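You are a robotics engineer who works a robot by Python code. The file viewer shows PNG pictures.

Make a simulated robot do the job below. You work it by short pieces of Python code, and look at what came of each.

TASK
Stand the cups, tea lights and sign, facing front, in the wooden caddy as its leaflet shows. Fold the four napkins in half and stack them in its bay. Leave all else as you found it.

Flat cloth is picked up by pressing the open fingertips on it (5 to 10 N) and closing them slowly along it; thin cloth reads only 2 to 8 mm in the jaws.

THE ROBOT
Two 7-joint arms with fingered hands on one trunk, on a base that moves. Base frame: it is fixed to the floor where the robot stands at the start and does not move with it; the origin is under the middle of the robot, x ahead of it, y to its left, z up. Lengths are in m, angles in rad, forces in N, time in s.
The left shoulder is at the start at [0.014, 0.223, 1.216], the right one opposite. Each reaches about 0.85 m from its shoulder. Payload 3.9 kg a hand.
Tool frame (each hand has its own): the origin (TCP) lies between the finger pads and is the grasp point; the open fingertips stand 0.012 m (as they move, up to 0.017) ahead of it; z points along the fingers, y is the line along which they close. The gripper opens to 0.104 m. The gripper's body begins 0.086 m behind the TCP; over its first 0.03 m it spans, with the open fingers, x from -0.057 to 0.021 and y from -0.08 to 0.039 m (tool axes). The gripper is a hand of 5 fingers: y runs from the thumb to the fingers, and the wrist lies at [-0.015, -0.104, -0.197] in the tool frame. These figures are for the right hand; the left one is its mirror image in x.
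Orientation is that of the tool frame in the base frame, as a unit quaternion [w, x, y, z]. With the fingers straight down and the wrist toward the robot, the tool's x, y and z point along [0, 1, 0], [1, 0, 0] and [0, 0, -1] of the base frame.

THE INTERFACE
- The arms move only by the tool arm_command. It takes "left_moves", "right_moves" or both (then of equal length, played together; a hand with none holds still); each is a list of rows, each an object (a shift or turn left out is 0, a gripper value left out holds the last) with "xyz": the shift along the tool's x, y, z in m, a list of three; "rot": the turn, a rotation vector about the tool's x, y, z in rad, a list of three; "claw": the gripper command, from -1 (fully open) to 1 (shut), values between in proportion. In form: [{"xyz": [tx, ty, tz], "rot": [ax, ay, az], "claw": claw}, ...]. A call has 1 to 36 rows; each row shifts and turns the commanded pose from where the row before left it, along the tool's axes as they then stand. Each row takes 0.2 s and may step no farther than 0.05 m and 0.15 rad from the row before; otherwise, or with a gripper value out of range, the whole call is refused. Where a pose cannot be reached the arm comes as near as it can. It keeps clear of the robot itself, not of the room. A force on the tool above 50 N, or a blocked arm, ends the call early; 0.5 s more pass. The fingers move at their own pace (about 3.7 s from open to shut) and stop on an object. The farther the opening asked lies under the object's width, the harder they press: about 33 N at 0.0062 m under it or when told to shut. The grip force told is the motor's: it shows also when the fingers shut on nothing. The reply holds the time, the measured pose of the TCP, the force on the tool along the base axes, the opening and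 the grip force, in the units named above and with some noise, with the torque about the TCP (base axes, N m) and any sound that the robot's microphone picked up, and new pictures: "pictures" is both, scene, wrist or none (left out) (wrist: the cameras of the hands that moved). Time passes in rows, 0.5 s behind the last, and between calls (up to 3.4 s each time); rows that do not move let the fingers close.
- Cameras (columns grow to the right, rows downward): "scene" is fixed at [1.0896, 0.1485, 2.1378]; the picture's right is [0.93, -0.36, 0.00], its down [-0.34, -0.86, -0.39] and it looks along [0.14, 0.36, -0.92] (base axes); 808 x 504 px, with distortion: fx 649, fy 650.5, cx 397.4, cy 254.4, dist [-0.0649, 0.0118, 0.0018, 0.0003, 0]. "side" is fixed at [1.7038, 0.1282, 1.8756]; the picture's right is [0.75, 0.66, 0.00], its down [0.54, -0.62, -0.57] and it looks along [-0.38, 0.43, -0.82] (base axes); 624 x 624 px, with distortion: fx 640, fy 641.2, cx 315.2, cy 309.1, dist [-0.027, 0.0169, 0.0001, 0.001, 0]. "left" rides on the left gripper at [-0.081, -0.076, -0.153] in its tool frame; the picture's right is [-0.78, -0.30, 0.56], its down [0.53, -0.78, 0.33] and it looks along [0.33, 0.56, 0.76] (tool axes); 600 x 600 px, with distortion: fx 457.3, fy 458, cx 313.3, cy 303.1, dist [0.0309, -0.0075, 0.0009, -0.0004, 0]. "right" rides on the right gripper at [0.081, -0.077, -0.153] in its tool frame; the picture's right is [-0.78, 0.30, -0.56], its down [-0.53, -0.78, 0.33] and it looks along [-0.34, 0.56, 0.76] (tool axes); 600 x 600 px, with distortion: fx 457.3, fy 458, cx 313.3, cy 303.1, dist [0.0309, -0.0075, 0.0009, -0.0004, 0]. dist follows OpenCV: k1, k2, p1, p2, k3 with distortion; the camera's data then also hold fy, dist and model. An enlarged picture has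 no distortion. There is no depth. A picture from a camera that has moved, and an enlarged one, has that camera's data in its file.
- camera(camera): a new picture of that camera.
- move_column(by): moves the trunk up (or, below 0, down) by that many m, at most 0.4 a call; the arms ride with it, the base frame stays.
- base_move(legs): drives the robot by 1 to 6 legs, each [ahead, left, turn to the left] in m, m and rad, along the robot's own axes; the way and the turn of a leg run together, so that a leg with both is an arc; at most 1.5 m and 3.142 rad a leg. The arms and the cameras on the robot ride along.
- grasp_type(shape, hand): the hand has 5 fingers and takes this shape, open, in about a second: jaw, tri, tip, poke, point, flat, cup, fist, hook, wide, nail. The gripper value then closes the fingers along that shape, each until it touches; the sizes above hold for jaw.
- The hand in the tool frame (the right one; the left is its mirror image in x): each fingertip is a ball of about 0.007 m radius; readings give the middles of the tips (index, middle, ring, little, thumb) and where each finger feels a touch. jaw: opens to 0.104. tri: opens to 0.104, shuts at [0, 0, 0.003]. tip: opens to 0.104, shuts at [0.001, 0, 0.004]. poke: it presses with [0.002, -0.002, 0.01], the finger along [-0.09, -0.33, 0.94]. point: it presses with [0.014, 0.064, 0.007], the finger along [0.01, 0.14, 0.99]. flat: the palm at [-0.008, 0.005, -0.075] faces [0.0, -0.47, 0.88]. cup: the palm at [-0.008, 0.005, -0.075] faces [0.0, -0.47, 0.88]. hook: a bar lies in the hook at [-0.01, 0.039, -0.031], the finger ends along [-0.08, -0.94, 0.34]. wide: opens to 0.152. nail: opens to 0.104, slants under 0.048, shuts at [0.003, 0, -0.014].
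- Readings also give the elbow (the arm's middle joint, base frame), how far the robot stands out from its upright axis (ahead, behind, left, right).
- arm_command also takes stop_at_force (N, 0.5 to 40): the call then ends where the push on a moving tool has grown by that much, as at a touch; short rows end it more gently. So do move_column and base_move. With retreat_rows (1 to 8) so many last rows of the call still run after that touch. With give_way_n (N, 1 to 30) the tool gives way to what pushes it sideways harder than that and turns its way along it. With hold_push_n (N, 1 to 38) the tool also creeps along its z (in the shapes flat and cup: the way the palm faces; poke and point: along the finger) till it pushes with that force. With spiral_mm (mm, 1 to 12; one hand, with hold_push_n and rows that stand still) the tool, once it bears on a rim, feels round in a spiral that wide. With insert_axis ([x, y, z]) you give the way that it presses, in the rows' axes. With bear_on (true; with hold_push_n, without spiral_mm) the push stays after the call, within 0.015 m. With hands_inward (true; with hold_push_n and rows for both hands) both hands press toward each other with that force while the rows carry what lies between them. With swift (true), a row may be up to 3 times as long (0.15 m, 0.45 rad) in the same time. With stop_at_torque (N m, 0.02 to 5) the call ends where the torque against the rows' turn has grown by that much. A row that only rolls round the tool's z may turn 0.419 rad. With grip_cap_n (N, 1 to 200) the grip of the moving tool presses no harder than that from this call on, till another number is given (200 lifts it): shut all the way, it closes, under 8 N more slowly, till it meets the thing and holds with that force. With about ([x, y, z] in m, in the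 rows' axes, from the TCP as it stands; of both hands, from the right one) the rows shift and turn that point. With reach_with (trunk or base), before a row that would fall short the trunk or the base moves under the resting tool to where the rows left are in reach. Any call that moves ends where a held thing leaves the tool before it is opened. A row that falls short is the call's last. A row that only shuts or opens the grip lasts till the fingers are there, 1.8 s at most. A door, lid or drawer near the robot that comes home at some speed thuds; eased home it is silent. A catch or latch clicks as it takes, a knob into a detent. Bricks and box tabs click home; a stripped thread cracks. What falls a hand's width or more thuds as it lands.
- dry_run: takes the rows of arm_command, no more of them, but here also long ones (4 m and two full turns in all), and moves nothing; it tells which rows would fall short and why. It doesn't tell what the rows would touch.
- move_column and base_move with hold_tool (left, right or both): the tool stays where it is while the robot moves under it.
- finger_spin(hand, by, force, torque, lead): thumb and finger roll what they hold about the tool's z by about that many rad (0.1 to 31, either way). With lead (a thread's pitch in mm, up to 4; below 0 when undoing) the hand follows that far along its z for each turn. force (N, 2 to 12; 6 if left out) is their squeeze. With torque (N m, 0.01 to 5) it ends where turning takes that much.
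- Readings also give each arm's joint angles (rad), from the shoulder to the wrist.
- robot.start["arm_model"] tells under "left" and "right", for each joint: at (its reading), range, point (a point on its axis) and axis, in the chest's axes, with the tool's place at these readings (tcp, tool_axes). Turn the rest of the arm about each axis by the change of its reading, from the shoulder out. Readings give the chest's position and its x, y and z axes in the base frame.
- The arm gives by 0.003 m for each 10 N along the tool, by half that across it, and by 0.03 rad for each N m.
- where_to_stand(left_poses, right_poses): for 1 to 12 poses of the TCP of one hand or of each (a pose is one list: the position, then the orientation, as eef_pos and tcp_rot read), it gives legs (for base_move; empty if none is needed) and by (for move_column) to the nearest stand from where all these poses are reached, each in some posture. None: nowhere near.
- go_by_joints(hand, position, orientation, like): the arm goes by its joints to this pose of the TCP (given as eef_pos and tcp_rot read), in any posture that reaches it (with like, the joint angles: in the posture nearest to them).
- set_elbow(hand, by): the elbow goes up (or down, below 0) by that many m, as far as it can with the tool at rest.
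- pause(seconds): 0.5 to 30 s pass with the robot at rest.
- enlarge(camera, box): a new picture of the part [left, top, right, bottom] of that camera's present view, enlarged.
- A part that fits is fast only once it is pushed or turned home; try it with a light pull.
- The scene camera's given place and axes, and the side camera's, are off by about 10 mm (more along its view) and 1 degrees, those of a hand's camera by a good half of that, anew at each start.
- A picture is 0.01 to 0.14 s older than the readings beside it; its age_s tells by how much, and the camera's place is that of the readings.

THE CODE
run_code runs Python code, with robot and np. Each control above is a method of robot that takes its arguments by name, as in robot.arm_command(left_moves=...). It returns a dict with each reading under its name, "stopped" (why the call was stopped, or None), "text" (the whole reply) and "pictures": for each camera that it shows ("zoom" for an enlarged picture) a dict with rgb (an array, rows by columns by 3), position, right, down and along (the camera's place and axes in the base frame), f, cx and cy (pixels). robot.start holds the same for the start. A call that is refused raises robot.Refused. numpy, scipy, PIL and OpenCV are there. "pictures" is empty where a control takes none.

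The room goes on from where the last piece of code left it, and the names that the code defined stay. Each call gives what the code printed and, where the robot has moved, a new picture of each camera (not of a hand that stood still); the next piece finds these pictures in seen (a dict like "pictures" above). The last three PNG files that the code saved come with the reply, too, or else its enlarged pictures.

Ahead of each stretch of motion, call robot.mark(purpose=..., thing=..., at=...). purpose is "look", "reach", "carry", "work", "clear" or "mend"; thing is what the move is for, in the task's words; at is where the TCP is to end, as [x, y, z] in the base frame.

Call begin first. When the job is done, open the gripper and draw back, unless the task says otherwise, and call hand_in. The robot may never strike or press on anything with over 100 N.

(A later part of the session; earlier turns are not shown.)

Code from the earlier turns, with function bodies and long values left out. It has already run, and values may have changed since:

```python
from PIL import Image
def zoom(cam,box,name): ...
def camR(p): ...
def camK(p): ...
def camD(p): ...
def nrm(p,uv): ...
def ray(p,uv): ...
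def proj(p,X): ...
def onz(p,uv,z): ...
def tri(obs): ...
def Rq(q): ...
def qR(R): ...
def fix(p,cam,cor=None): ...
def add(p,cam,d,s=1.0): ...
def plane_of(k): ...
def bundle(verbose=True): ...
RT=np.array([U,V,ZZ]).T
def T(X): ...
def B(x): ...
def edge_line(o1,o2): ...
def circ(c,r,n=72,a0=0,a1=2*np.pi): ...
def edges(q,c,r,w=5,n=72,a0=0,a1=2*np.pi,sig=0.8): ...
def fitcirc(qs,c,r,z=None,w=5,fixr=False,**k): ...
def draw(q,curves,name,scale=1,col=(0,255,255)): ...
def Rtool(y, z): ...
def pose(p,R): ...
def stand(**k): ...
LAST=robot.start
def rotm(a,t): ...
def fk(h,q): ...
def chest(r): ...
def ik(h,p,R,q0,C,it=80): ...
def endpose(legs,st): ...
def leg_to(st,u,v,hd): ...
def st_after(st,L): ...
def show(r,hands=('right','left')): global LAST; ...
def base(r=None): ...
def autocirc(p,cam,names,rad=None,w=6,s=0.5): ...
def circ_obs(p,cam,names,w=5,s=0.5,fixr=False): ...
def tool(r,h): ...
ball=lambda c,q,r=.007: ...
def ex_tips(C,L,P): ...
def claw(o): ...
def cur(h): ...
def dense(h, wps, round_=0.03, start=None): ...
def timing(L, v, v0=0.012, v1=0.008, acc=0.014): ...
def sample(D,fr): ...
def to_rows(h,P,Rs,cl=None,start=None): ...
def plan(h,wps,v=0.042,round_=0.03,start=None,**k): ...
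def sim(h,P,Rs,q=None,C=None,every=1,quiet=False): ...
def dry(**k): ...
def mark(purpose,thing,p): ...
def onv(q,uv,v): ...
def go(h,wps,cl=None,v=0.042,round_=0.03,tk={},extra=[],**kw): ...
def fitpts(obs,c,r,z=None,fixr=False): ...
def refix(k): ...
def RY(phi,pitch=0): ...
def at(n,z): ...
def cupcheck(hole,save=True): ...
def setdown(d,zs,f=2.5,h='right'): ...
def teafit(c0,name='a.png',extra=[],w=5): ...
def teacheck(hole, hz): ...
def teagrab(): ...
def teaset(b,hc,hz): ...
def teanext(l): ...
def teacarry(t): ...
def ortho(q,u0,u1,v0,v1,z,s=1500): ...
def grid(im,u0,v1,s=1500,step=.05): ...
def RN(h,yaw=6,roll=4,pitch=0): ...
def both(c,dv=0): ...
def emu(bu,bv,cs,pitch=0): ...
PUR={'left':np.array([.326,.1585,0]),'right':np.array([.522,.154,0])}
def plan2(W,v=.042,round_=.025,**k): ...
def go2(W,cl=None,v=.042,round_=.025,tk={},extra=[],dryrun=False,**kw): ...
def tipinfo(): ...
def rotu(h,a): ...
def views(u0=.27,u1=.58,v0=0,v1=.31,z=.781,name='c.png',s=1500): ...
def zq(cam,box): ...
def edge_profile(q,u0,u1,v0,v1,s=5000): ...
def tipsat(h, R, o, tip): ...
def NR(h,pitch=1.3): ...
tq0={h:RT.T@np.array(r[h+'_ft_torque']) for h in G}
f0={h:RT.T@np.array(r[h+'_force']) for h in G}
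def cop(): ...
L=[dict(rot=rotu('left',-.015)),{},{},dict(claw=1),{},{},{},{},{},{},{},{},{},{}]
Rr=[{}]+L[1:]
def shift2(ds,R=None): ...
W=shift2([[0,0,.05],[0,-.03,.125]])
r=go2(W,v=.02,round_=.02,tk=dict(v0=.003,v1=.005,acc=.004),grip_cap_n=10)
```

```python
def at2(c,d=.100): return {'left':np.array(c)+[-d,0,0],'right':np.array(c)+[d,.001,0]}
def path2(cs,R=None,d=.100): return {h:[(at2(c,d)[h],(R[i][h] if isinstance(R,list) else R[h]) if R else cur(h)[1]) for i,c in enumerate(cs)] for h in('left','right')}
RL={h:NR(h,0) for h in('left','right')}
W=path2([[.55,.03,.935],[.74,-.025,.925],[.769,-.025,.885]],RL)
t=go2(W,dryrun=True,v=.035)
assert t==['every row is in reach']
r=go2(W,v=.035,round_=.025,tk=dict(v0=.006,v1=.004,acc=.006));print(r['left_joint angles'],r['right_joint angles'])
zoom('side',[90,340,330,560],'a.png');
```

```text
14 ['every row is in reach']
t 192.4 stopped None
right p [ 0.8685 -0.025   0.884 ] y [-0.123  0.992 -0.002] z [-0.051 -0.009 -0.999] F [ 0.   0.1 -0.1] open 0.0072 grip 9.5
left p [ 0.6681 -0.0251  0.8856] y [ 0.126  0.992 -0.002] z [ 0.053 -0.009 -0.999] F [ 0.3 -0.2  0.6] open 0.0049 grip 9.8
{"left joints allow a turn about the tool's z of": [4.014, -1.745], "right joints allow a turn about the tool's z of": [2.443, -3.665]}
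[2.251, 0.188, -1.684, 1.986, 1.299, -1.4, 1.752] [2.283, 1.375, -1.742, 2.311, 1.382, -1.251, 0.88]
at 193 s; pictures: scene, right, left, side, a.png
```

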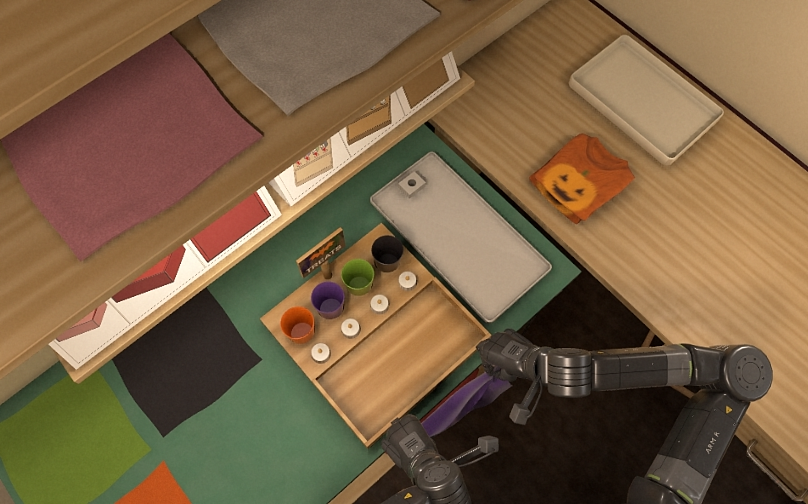

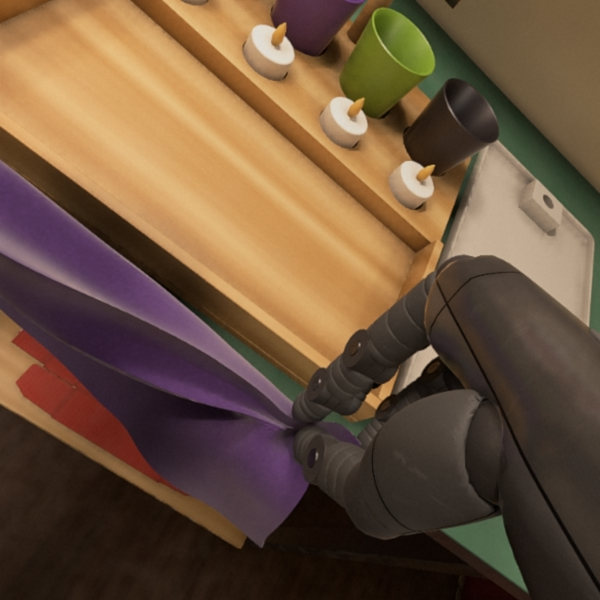

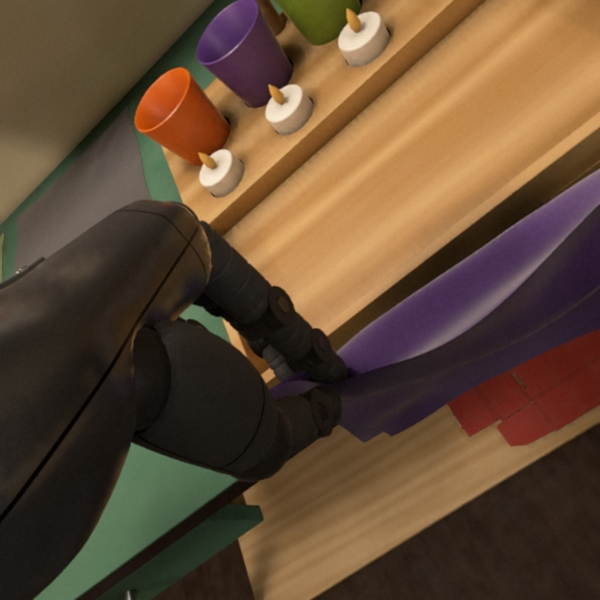

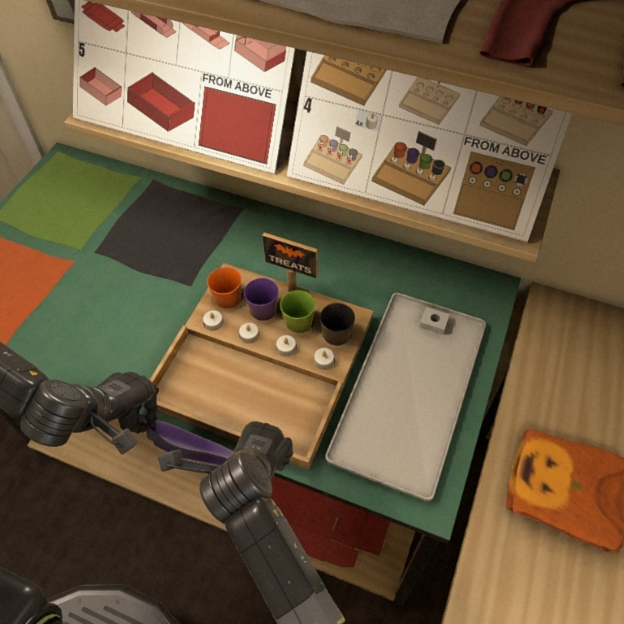

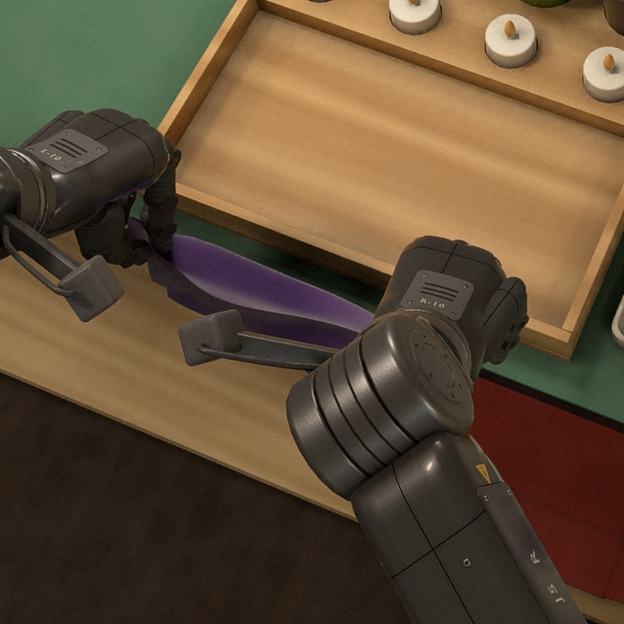

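```python
W=path2([[.769,.02,.862],[.769,.08,.848],[.769,.135,.822]],RL)
r=go2(W,v=.018,round_=.02,tk=dict(v0=.006,v1=.005,acc=.005))
def bayviews(z=.791,name='c.png'): return views(.595,.945,0,.27,z,name,1400)
qs=bayviews();Image.fromarray(qs[0]['rgb']).save('a.png')
```

```text
t 196.3 stopped None
right p [0.8693 0.1364 0.822 ] y [-0.117  0.993  0.003] z [-0.057 -0.004 -0.998] F [ 0.2 -0.1  0. ] open 0.0072 grip 10.3
left p [0.6687 0.1352 0.8228] y [0.12  0.993 0.001] z [ 0.048 -0.005 -0.999] F [-0.1 -0.5  0.7] open 0.0049 grip 10.0
{"left joints allow a turn about the tool's z of": [1.92, -1.222], "right joints allow a turn about the tool's z of": [2.793, -2.269]}
at 196 s; pictures: scene, right, left, side, c.png, a.png
```

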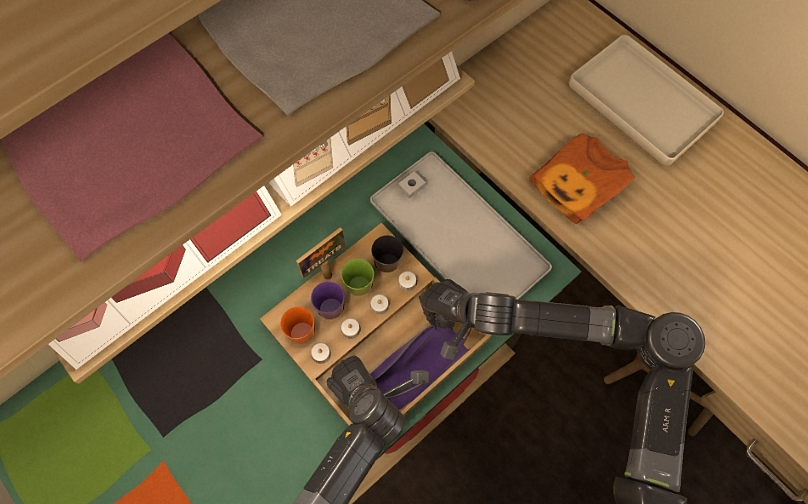

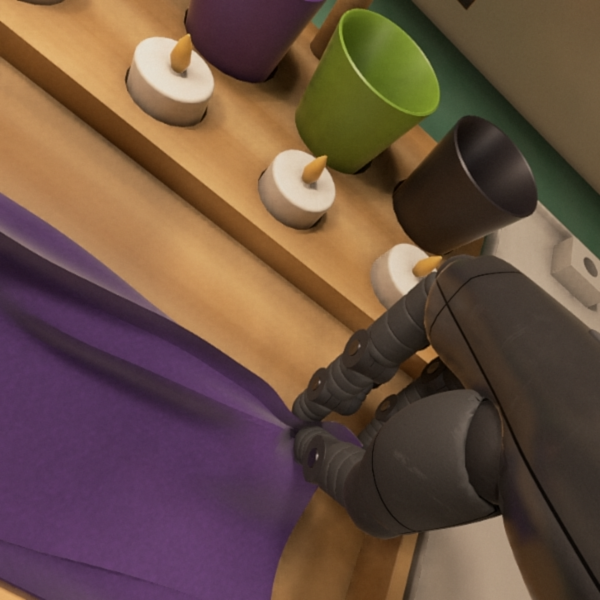

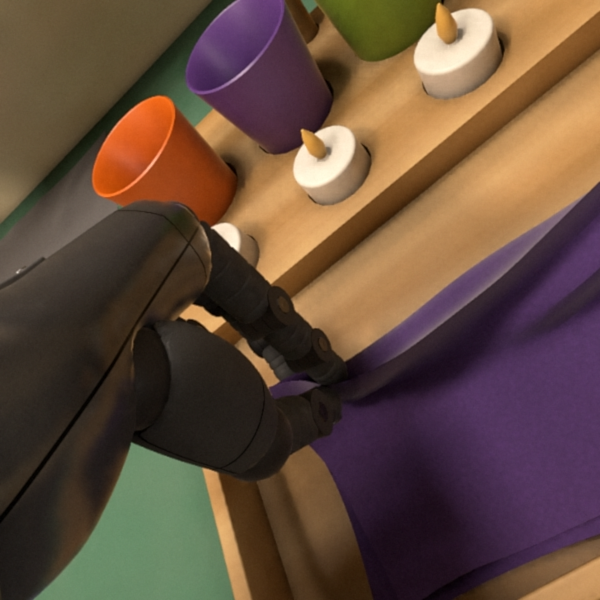

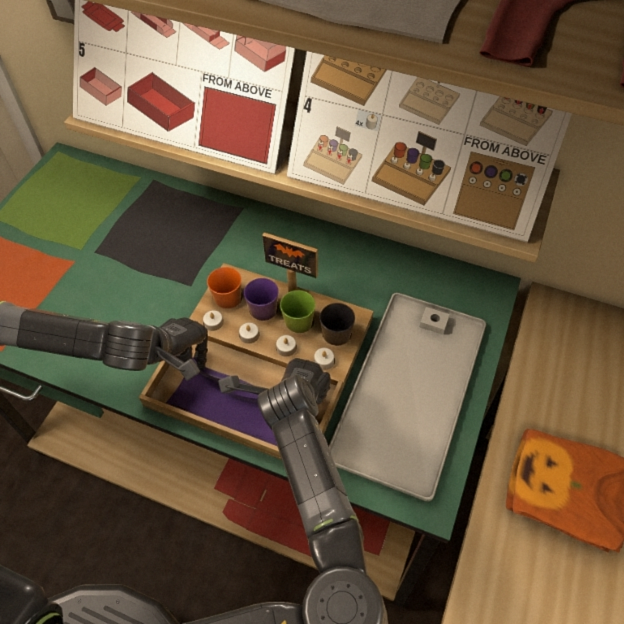

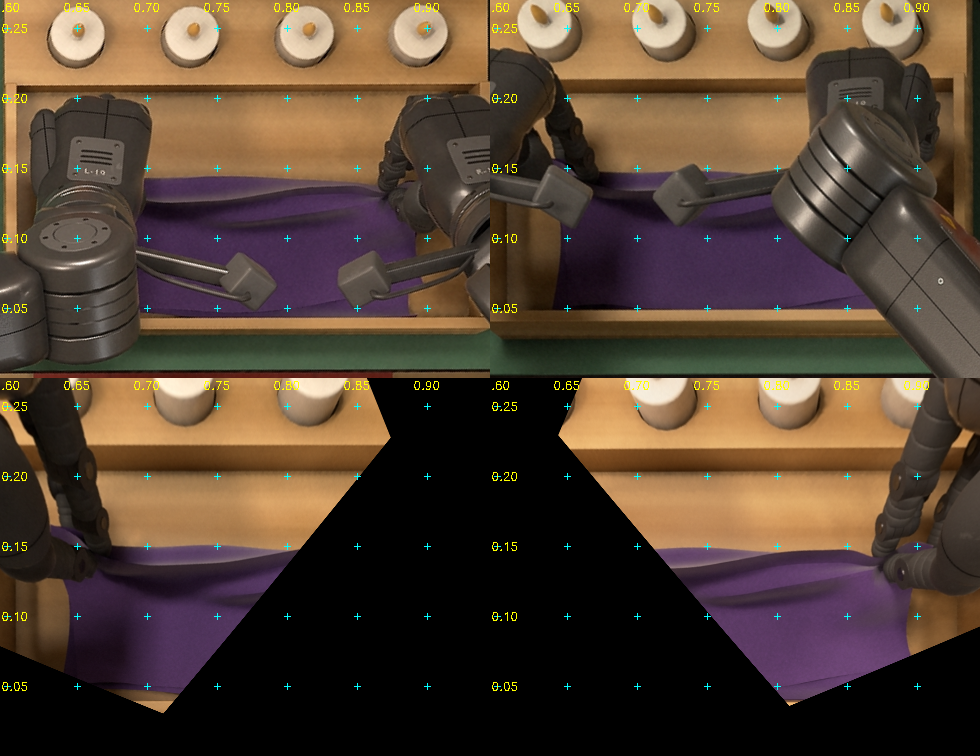

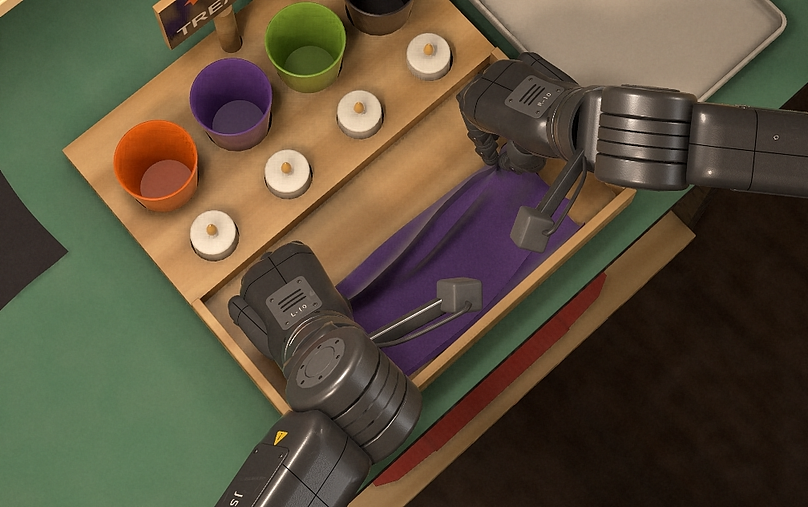

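```python
W=path2([[.769,.160,.811]],RL)
r=go2(W,v=.01,tk=dict(v0=.005,v1=.003,acc=.004))
mark('clear','purple napkin',[.869,.165,.87])
rows=[dict(claw=claw(.028))]
r=robot.arm_command(left_moves=rows,right_moves=rows,pictures='wrist');show(r)
Image.fromarray(np.hstack([r['pictures'][h]['rgb'] for h in('left','right')])).save('a.png')
W=path2([[.769,.166,.835],[.769,.166,.87]],RL)
r=go2(W,v=.015,round_=.01,tk=dict(v0=.005,v1=.008,acc=.005))
qs=bayviews()
```

```text
t 197.6 stopped None
right p [0.8696 0.1608 0.8117] y [-0.125  0.992  0.008] z [-0.05   0.001 -0.999] F [-0.1 -0.3  0. ] open 0.0072 grip 10.3
left p [0.6689 0.1596 0.8105] y [0.118 0.993 0.003] z [ 0.05  -0.004 -0.999] F [ 0.3 -0.9  0.8] open 0.0049 grip 9.9
{"left joints allow a turn about the tool's z of": [1.745, -1.222], "right joints allow a turn about the tool's z of": [2.443, -1.92]}
t 198.9 stopped None
right p [0.8699 0.1611 0.8112] y [-0.125  0.992  0.001] z [-0.047 -0.005 -0.999] F [ 0.3 -0.1  0.1] open 0.027 grip 0.2
left p [0.6694 0.1598 0.8101] y [ 0.119  0.993 -0.004] z [ 0.055 -0.011 -0.998] F [-0.2 -0.5  0.6] open 0.0262 grip 0.1
{'left_mean force': [0.27, -0.52, 0.69], 'right_mean force': [0.26, -0.07, 0.01], "left joints allow a turn about the tool's z of": [1.745, -1.222], "right joints allow a turn about the tool's z of": [2.443, -1.92]}
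t 200.6 stopped None
right p [0.8683 0.1671 0.8698] y [-0.125  0.992 -0.002] z [-0.059 -0.01  -0.998] F [ 0.3 -0.2  0.1] open 0.027 grip 0.1
left p [0.6689 0.1653 0.87  ] y [0.128 0.992 0.005] z [ 0.053 -0.002 -0.999] F [ 0.4 -0.4  0.4] open 0.0262 grip 0.0
{"left joints allow a turn about the tool's z of": [1.571, -1.047], "right joints allow a turn about the tool's z of": [2.269, -1.745]}
at 201 s; pictures: scene, right, left, side, a.png, c.png
```

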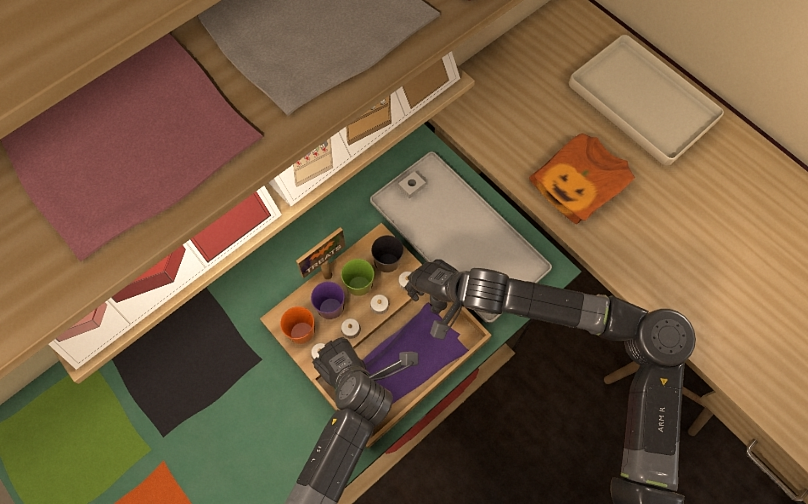

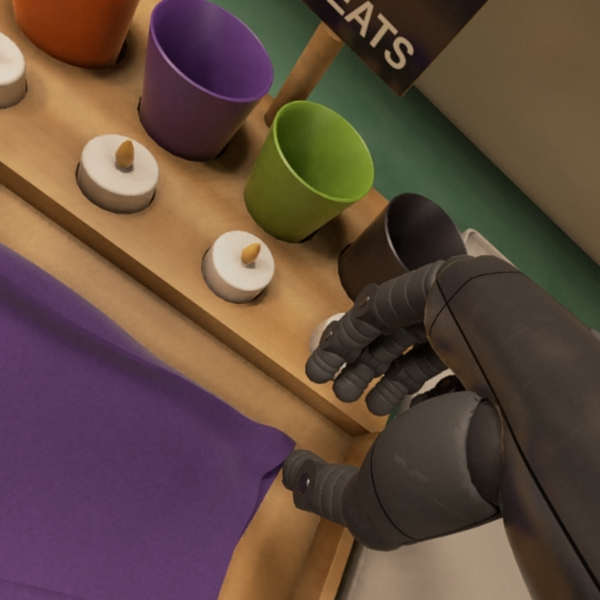

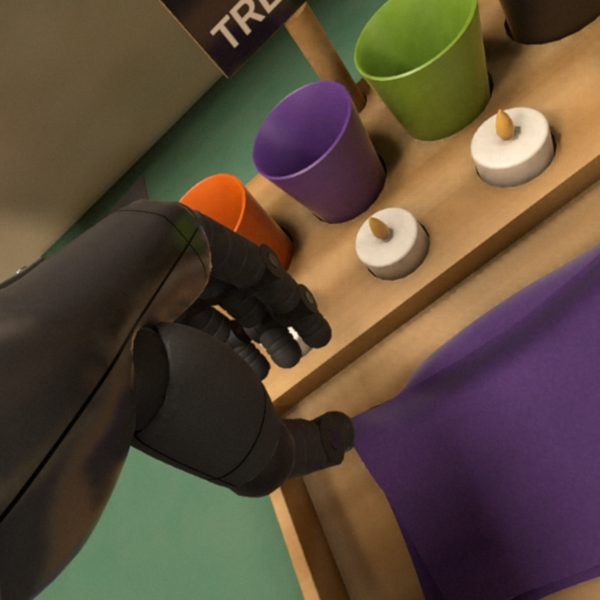

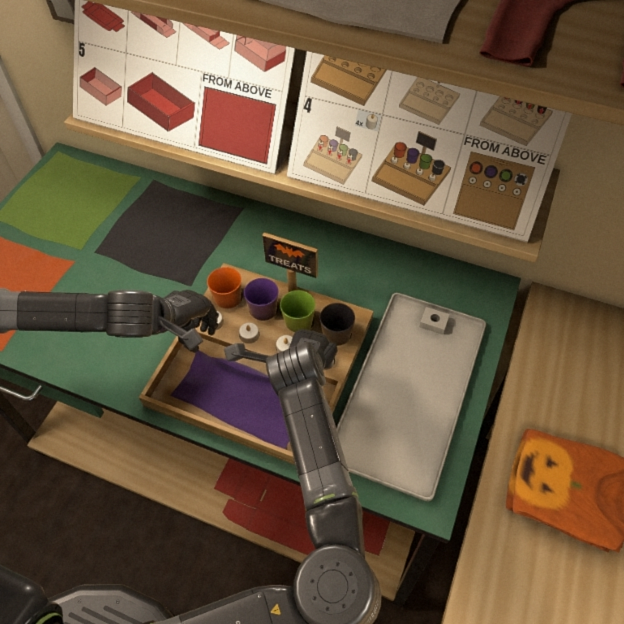

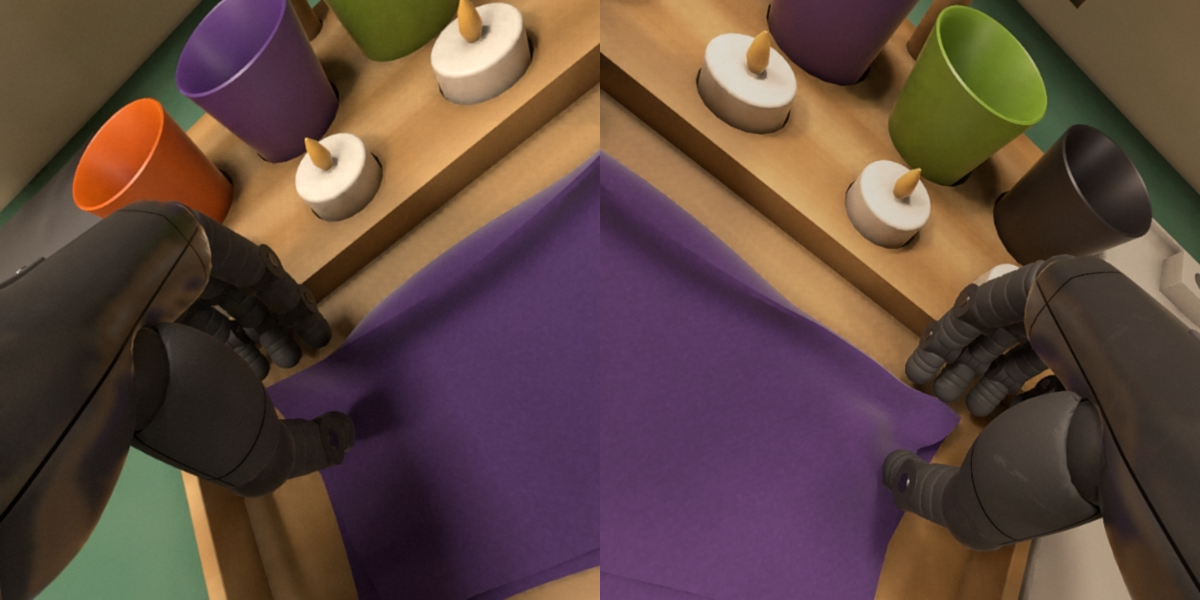

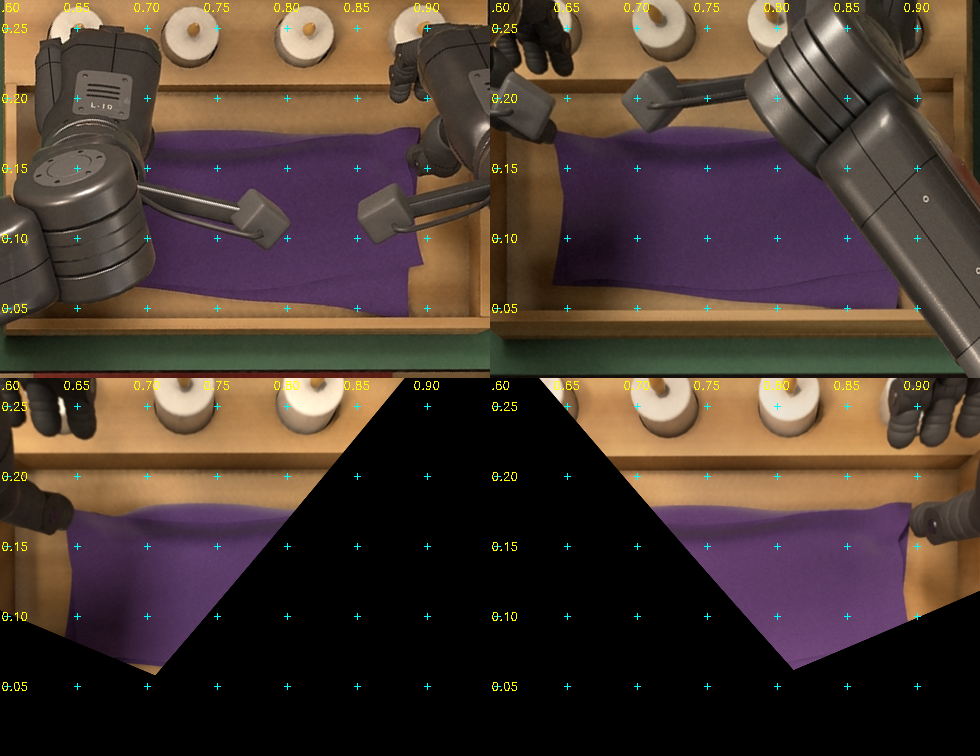

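```python
RTH=RN('right',7,3,12)
def thumbat(h,R,tip): return np.array(tip)-RT.T@R@np.array(LAST[h+'_fingertips'][4])
g=thumbat('right',RTH,[.876,.100,.801])
mark('mend','purple napkin',g+[-.008,-.033,-.003])
r=go('right',[(g+[0,0,.02],RTH),(g,RTH)],v=.025,round_=.015,tk=dict(v0=.008,v1=.003,acc=.008))
p,R=cur('right')
P=[p+[0,0,-.002],p+[0,0,-.003],p+[0,0,-.003],p+[0,0,-.003]]+[p+[-.004*f,-.018*f,-.003] for f in(.15,.4,.65,.85,1)]
r=robot.arm_command(right_moves=to_rows('right',P,[R]*len(P)),hold_push_n=2.5);show(r,['right']);tipinfo()
qs=bayviews()
```

```text
t 202.3 stopped None
right p [0.8745 0.1208 0.8097] y [-0.11   0.973  0.203] z [-0.07   0.196 -0.978] F [ 0.4 -0.1 -0.1] open 0.027 grip 0.1
{"right joints allow a turn about the tool's z of": [2.269, -0.349]}
t 204.6 stopped None
right p [0.8698 0.1037 0.8052] y [-0.107  0.971  0.215] z [-0.073  0.208 -0.975] F [0.2 1.3 3.4] open 0.0296 grip 0.1
{"right joints allow a turn about the tool's z of": [2.269, -3.491]}
left [[0.6781, 0.1866, 0.8671], [0.6613, 0.1875, 0.8655], [0.6447, 0.1894, 0.8694], [0.6658, 0.1436, 0.8679]] torque [0.04 0.01 0.01]
right [[0.8609, 0.1245, 0.8059], [0.8777, 0.1264, 0.8055], [0.8942, 0.1275, 0.8092], [0.8707, 0.0836, 0.7985]] torque [-0.01  0.06  0.01]
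at 205 s; pictures: scene, right, side, c.png
```

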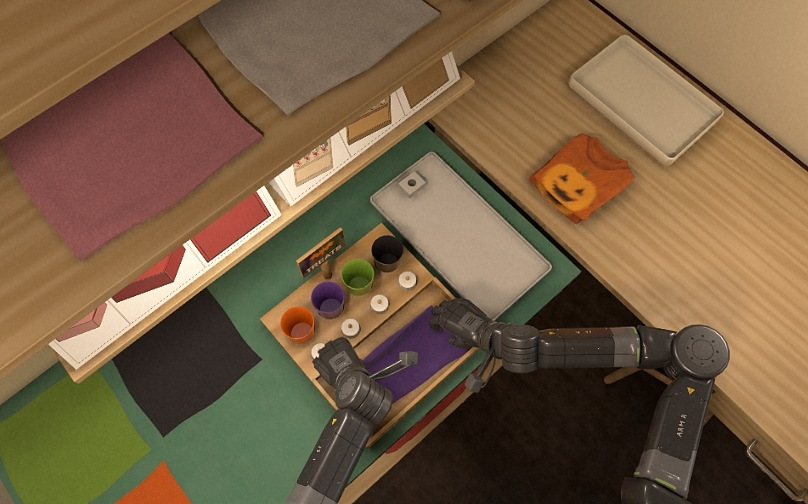

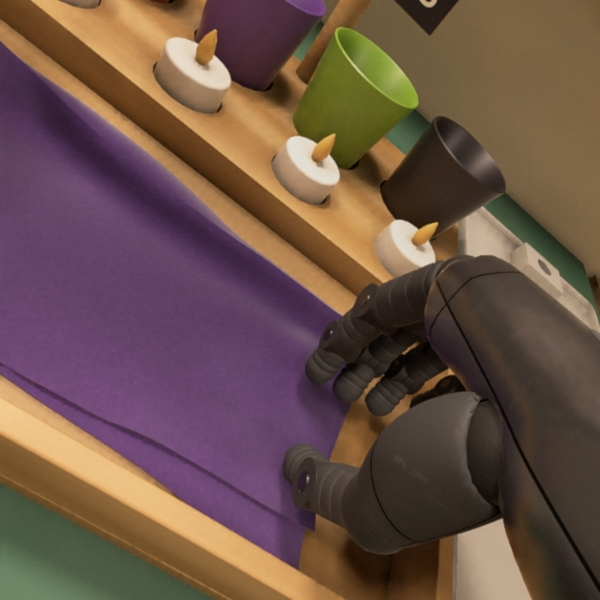

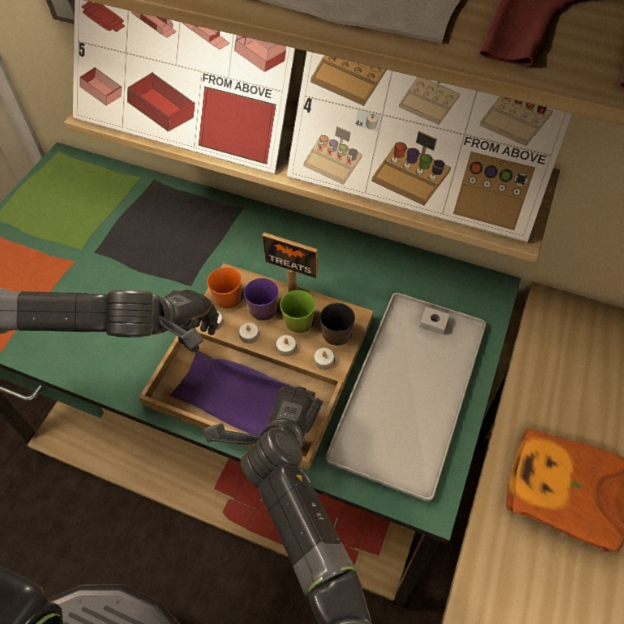

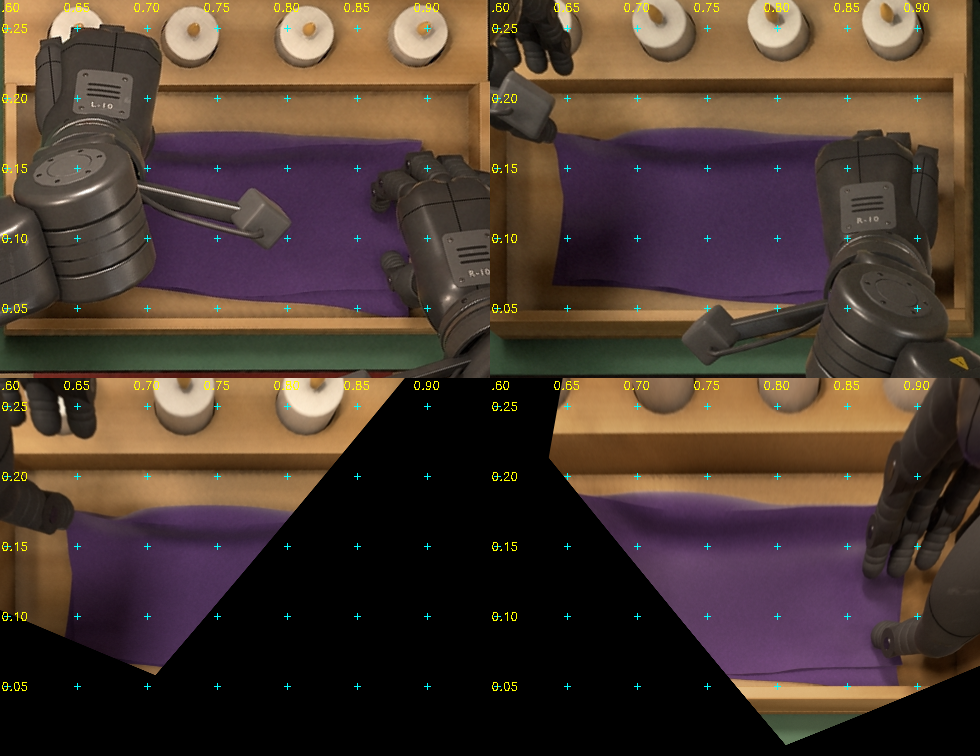

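```python
p,R=cur('right')
P=[p+[-.001*f,-.013*f,0] for f in(.2,.55,.85,1)]
r=robot.arm_command(right_moves=to_rows('right',P,[R]*len(P)),hold_push_n=2.5);show(r,['right'])
def NR(h,pitch=1.0): return RN(h,7,2.2,pitch)
mark('clear','purple napkin',[.867,.13,.92])
p,R=cur('right')
W={'right':[(p+[0,0,.03],R),([.867,.125,.92],NR('right'))],'left':[([.671,.125,.92],NR('left'))]}
r=go2(W,[claw(.028)]*2+[claw(.078)]*20,v=.025,round_=.015,tk=dict(v0=.006,v1=.008,acc=.008))
NAP={'black':np.array([-.0005,.285,0]),'orange':np.array([-.281,-.001,0]),'green':np.array([-.281,.284,0])}
def GP(n,bias=.004): return {h:PUR[h]+NAP[n]+[0,bias,0] for h in PUR}
mark('reach','black napkin',GP('black')['right']+[0,0,.792])
s0=LAST['robot x, y, heading'];b=T([s0[0],s0[1],0]);print(b)
qs=bayviews()
```

```text
t 206.0 stopped None
right p [0.8695 0.0906 0.8061] y [-0.107  0.971  0.215] z [-0.073  0.208 -0.975] F [0.2 1.7 4.1] open 0.0308 grip 0.1
{"right joints allow a turn about the tool's z of": [2.269, -3.491]}
t 208.1 stopped None
right p [0.8667 0.1246 0.9173] y [-0.122  0.992  0.012] z [-0.035  0.008 -0.999] F [ 0.2 -0.1 -0.2] open 0.0798 grip 0.0
left p [0.6711 0.1248 0.9199] y [0.118 0.993 0.016] z [ 0.036  0.012 -0.999] F [ 0.2 -0.4  0.4] open 0.0798 grip 0.1
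{"left joints allow a turn about the tool's z of": [1.92, -1.222], "right joints allow a turn about the tool's z of": [2.443, -2.094]}
[ 0.5937 -0.4656  0.    ]
at 208 s; pictures: scene, right, left, side, c.png
```

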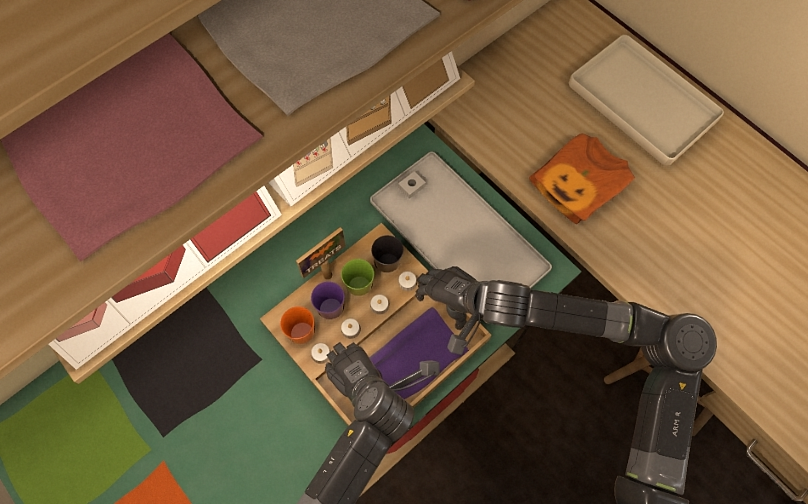

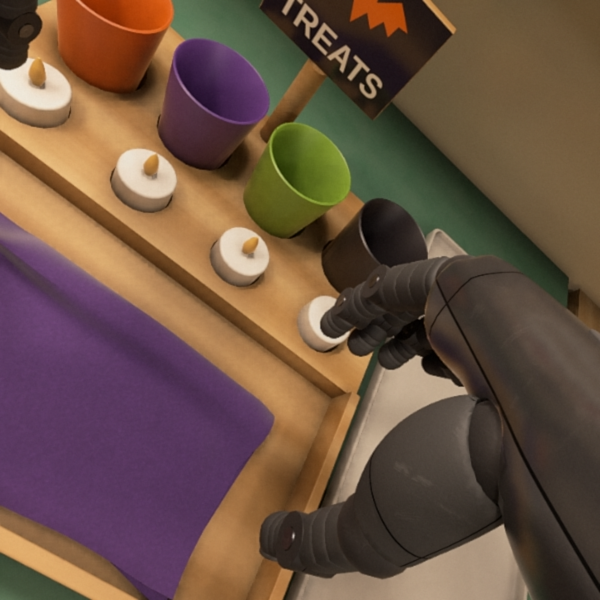

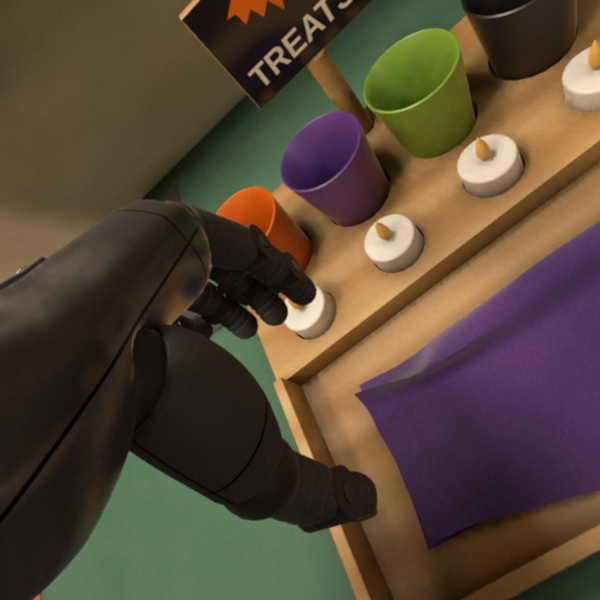

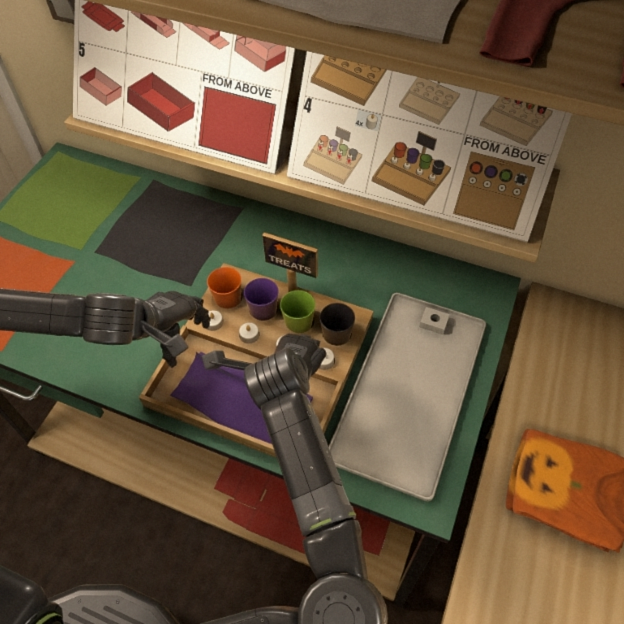

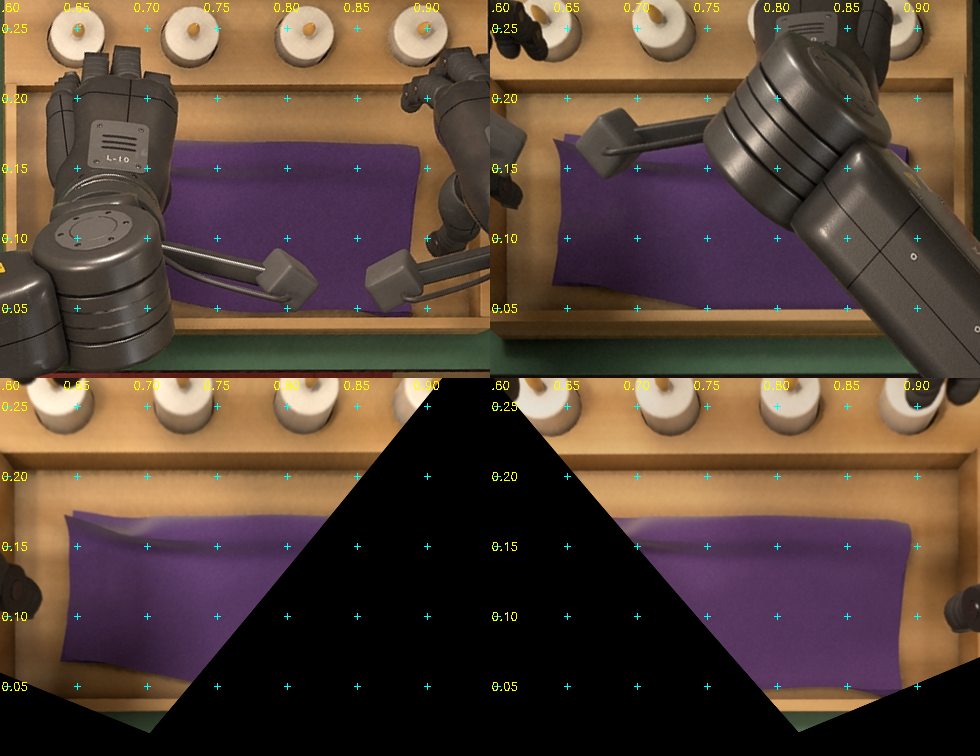

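```python
RP={h:NR(h) for h in('left','right')}
r=go2(path2([[.60,.125,.92]],RP,.098),tk=dict(v0=.012,v1=.015,acc=.012))
r=robot.base_move(legs=[leg_to(LAST['robot x, y, heading'],0.424,-0.298,90)]);show(r);base()
def approach(n,G=None):
    G=G or GP(n)
    W={h:[(G[h]+[0,-.035 if G[h][1]>.3 else 0,.83],RP[h]),(G[h]+[0,0,.812],RP[h]),(G[h]+[0,0,.7975],RP[h])] for h in G}
    t=go2(W,dryrun=True,round_=.012);assert t==['every row is in reach']
    r=go2(W,claw(.080),v=.03,round_=.012,tk=dict(v0=.01,v1=.003,acc=.008));tipinfo()
    global tq0,f0
    tq0={h:RT.T@np.array(r[h+'_ft_torque']) for h in G};f0={h:RT.T@np.array(r[h+'_force']) for h in G}
approach('black')
```

```text
t 210.6 stopped None
right p [0.6983 0.1267 0.9199] y [-0.12   0.993  0.018] z [-0.043  0.013 -0.999] F [ 0.3 -0.1 -0.3] open 0.0798 grip 0.1
left p [0.5023 0.1254 0.9193] y [0.118 0.993 0.018] z [ 0.04   0.013 -0.999] F [ 0.1 -0.3  0.6] open 0.0798 grip 0.0
{"left joints allow a turn about the tool's z of": [2.269, -2.269], "right joints allow a turn about the tool's z of": [2.269, -2.269]}
t 212.8 stopped None
right p [0.5235 0.2957 0.9196] y [-0.125  0.992  0.015] z [-0.041  0.01  -0.999] F [ 0.4 -0.1  0. ] open 0.0798 grip 0.0
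left p [0.3279 0.2937 0.9182] y [0.114 0.993 0.014] z [ 0.039  0.009 -0.999] F [ 0.2 -0.5  0.3] open 0.0798 grip 0.1
base [ 0.4243 -0.3067] 90.17732087985141 chest [ 0.4231 -0.2587  1.0049] [[-0.003, 0.969, -0.247], [-1.0, -0.004, -0.0], [-0.001, 0.247, 0.969]] [0.67, 0.44, 0.46, 0.47] [-0.128, 0.263]
8 ['every row is in reach']
t 215.1 stopped None
right p [0.5217 0.4428 0.7976] y [-0.124  0.992  0.018] z [-0.043  0.013 -0.999] F [ 0.3 -0.2 -0.1] open 0.0817 grip 0.1
left p [0.3261 0.4473 0.7983] y [0.116 0.993 0.016] z [ 0.04   0.011 -0.999] F [-0.2 -0.2  0.9] open 0.0821 grip 0.1
{"left joints allow a turn about the tool's z of": [0.873, -1.047], "right joints allow a turn about the tool's z of": [1.047, -0.873]}
left [[0.3379, 0.4933, 0.795], [0.321, 0.4951, 0.7943], [0.3047, 0.4983, 0.7974], [0.321, 0.3995, 0.7941]] torque [-0.05  0.02  0.  ]
right [[0.5101, 0.4896, 0.7941], [0.5264, 0.4907, 0.7946], [0.5435, 0.4935, 0.7973], [0.5273, 0.3956, 0.7937]] torque [0.02 0.06 0.01]
at 215 s; pictures: scene, right, left, side
```

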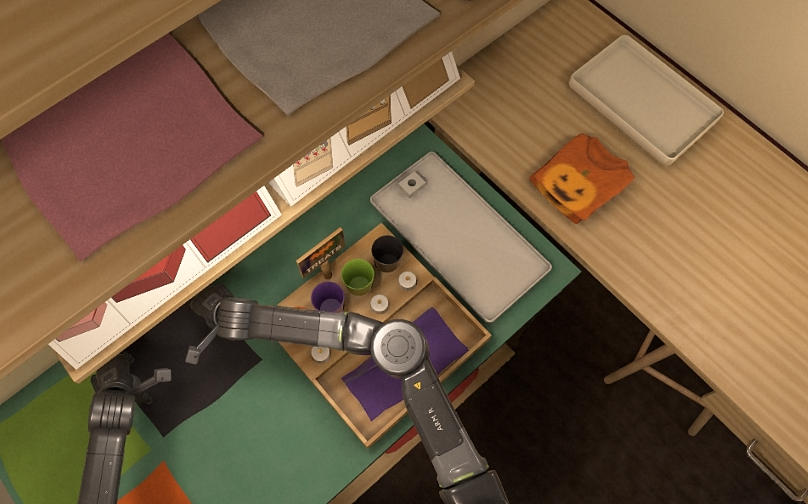

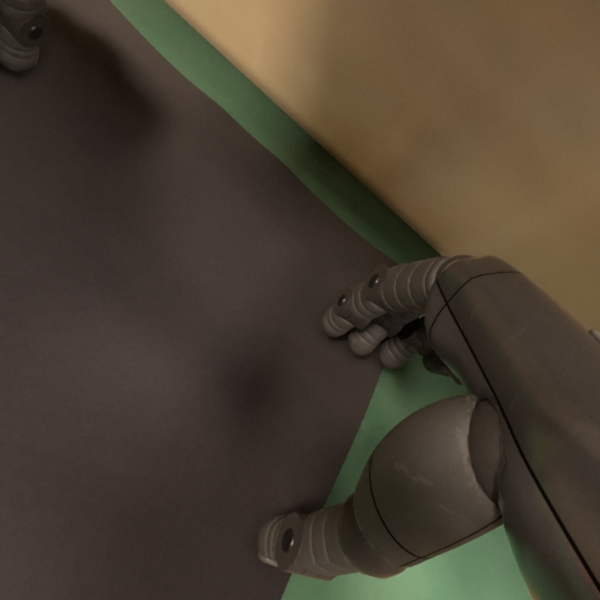

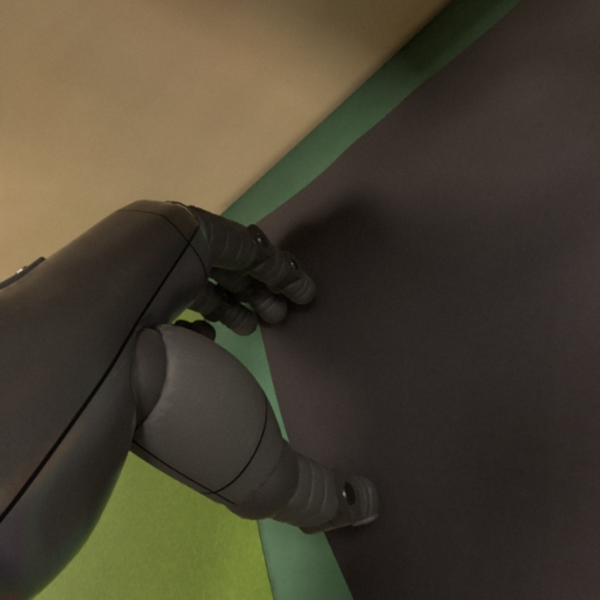

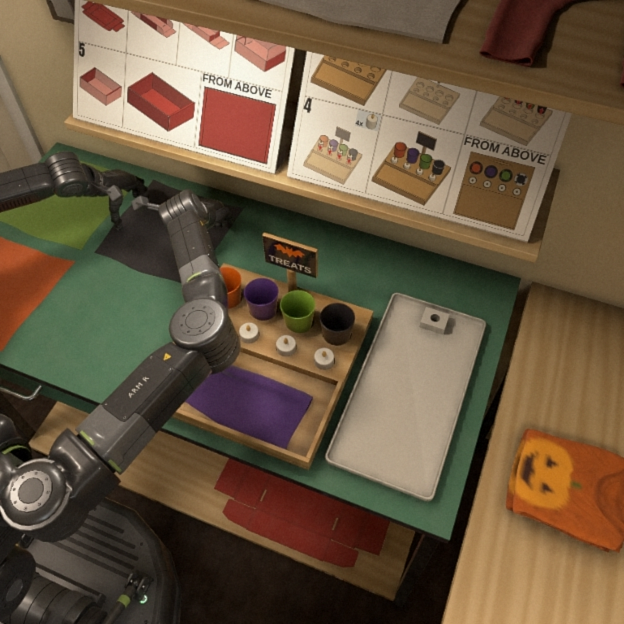

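```python
def press(n):
    mark('work',n+' napkin',cur('right')[0]-[0,0,.005])
    rows=[dict(xyz=[0,0,.003]),dict(xyz=[0,0,.001]),{},{},{},{}]
    r=robot.arm_command(left_moves=rows,right_moves=rows,hold_push_n=5,grip_cap_n=8);show(r);tipinfo()
    return cop()
o=press('black')
qs=views(.27,.58,.29,.60)
```

```text
t 216.9 stopped None
right p [0.5222 0.4428 0.7923] y [-0.123  0.992  0.018] z [-0.043  0.013 -0.999] F [ 1.2 -1.1  5.2] open 0.0806 grip 0.1
left p [0.3271 0.4468 0.7926] y [0.124 0.992 0.014] z [ 0.039  0.009 -0.999] F [-0.4 -1.2  6.3] open 0.076 grip 2.1
{'left_mean force': [0.0, -1.58, 4.15], 'right_mean force': [1.3, -0.23, 5.17], "left joints allow a turn about the tool's z of": [0.873, -1.047], "right joints allow a turn about the tool's z of": [1.047, -0.873]}
left [[0.3387, 0.4903, 0.7888], [0.3223, 0.4931, 0.789], [0.3052, 0.4919, 0.7905], [0.3216, 0.4047, 0.7885]] torque [-0.18  0.07  0.01]
right [[0.5107, 0.4897, 0.7888], [0.5269, 0.4907, 0.7893], [0.544, 0.4935, 0.792], [0.5277, 0.3957, 0.7884]] torque [-0.06  0.03 -0.02]
left Fz 5.4 cop -0.0217
right Fz 5.3 cop -0.0139
at 217 s; pictures: scene, right, left, side, c.png
```

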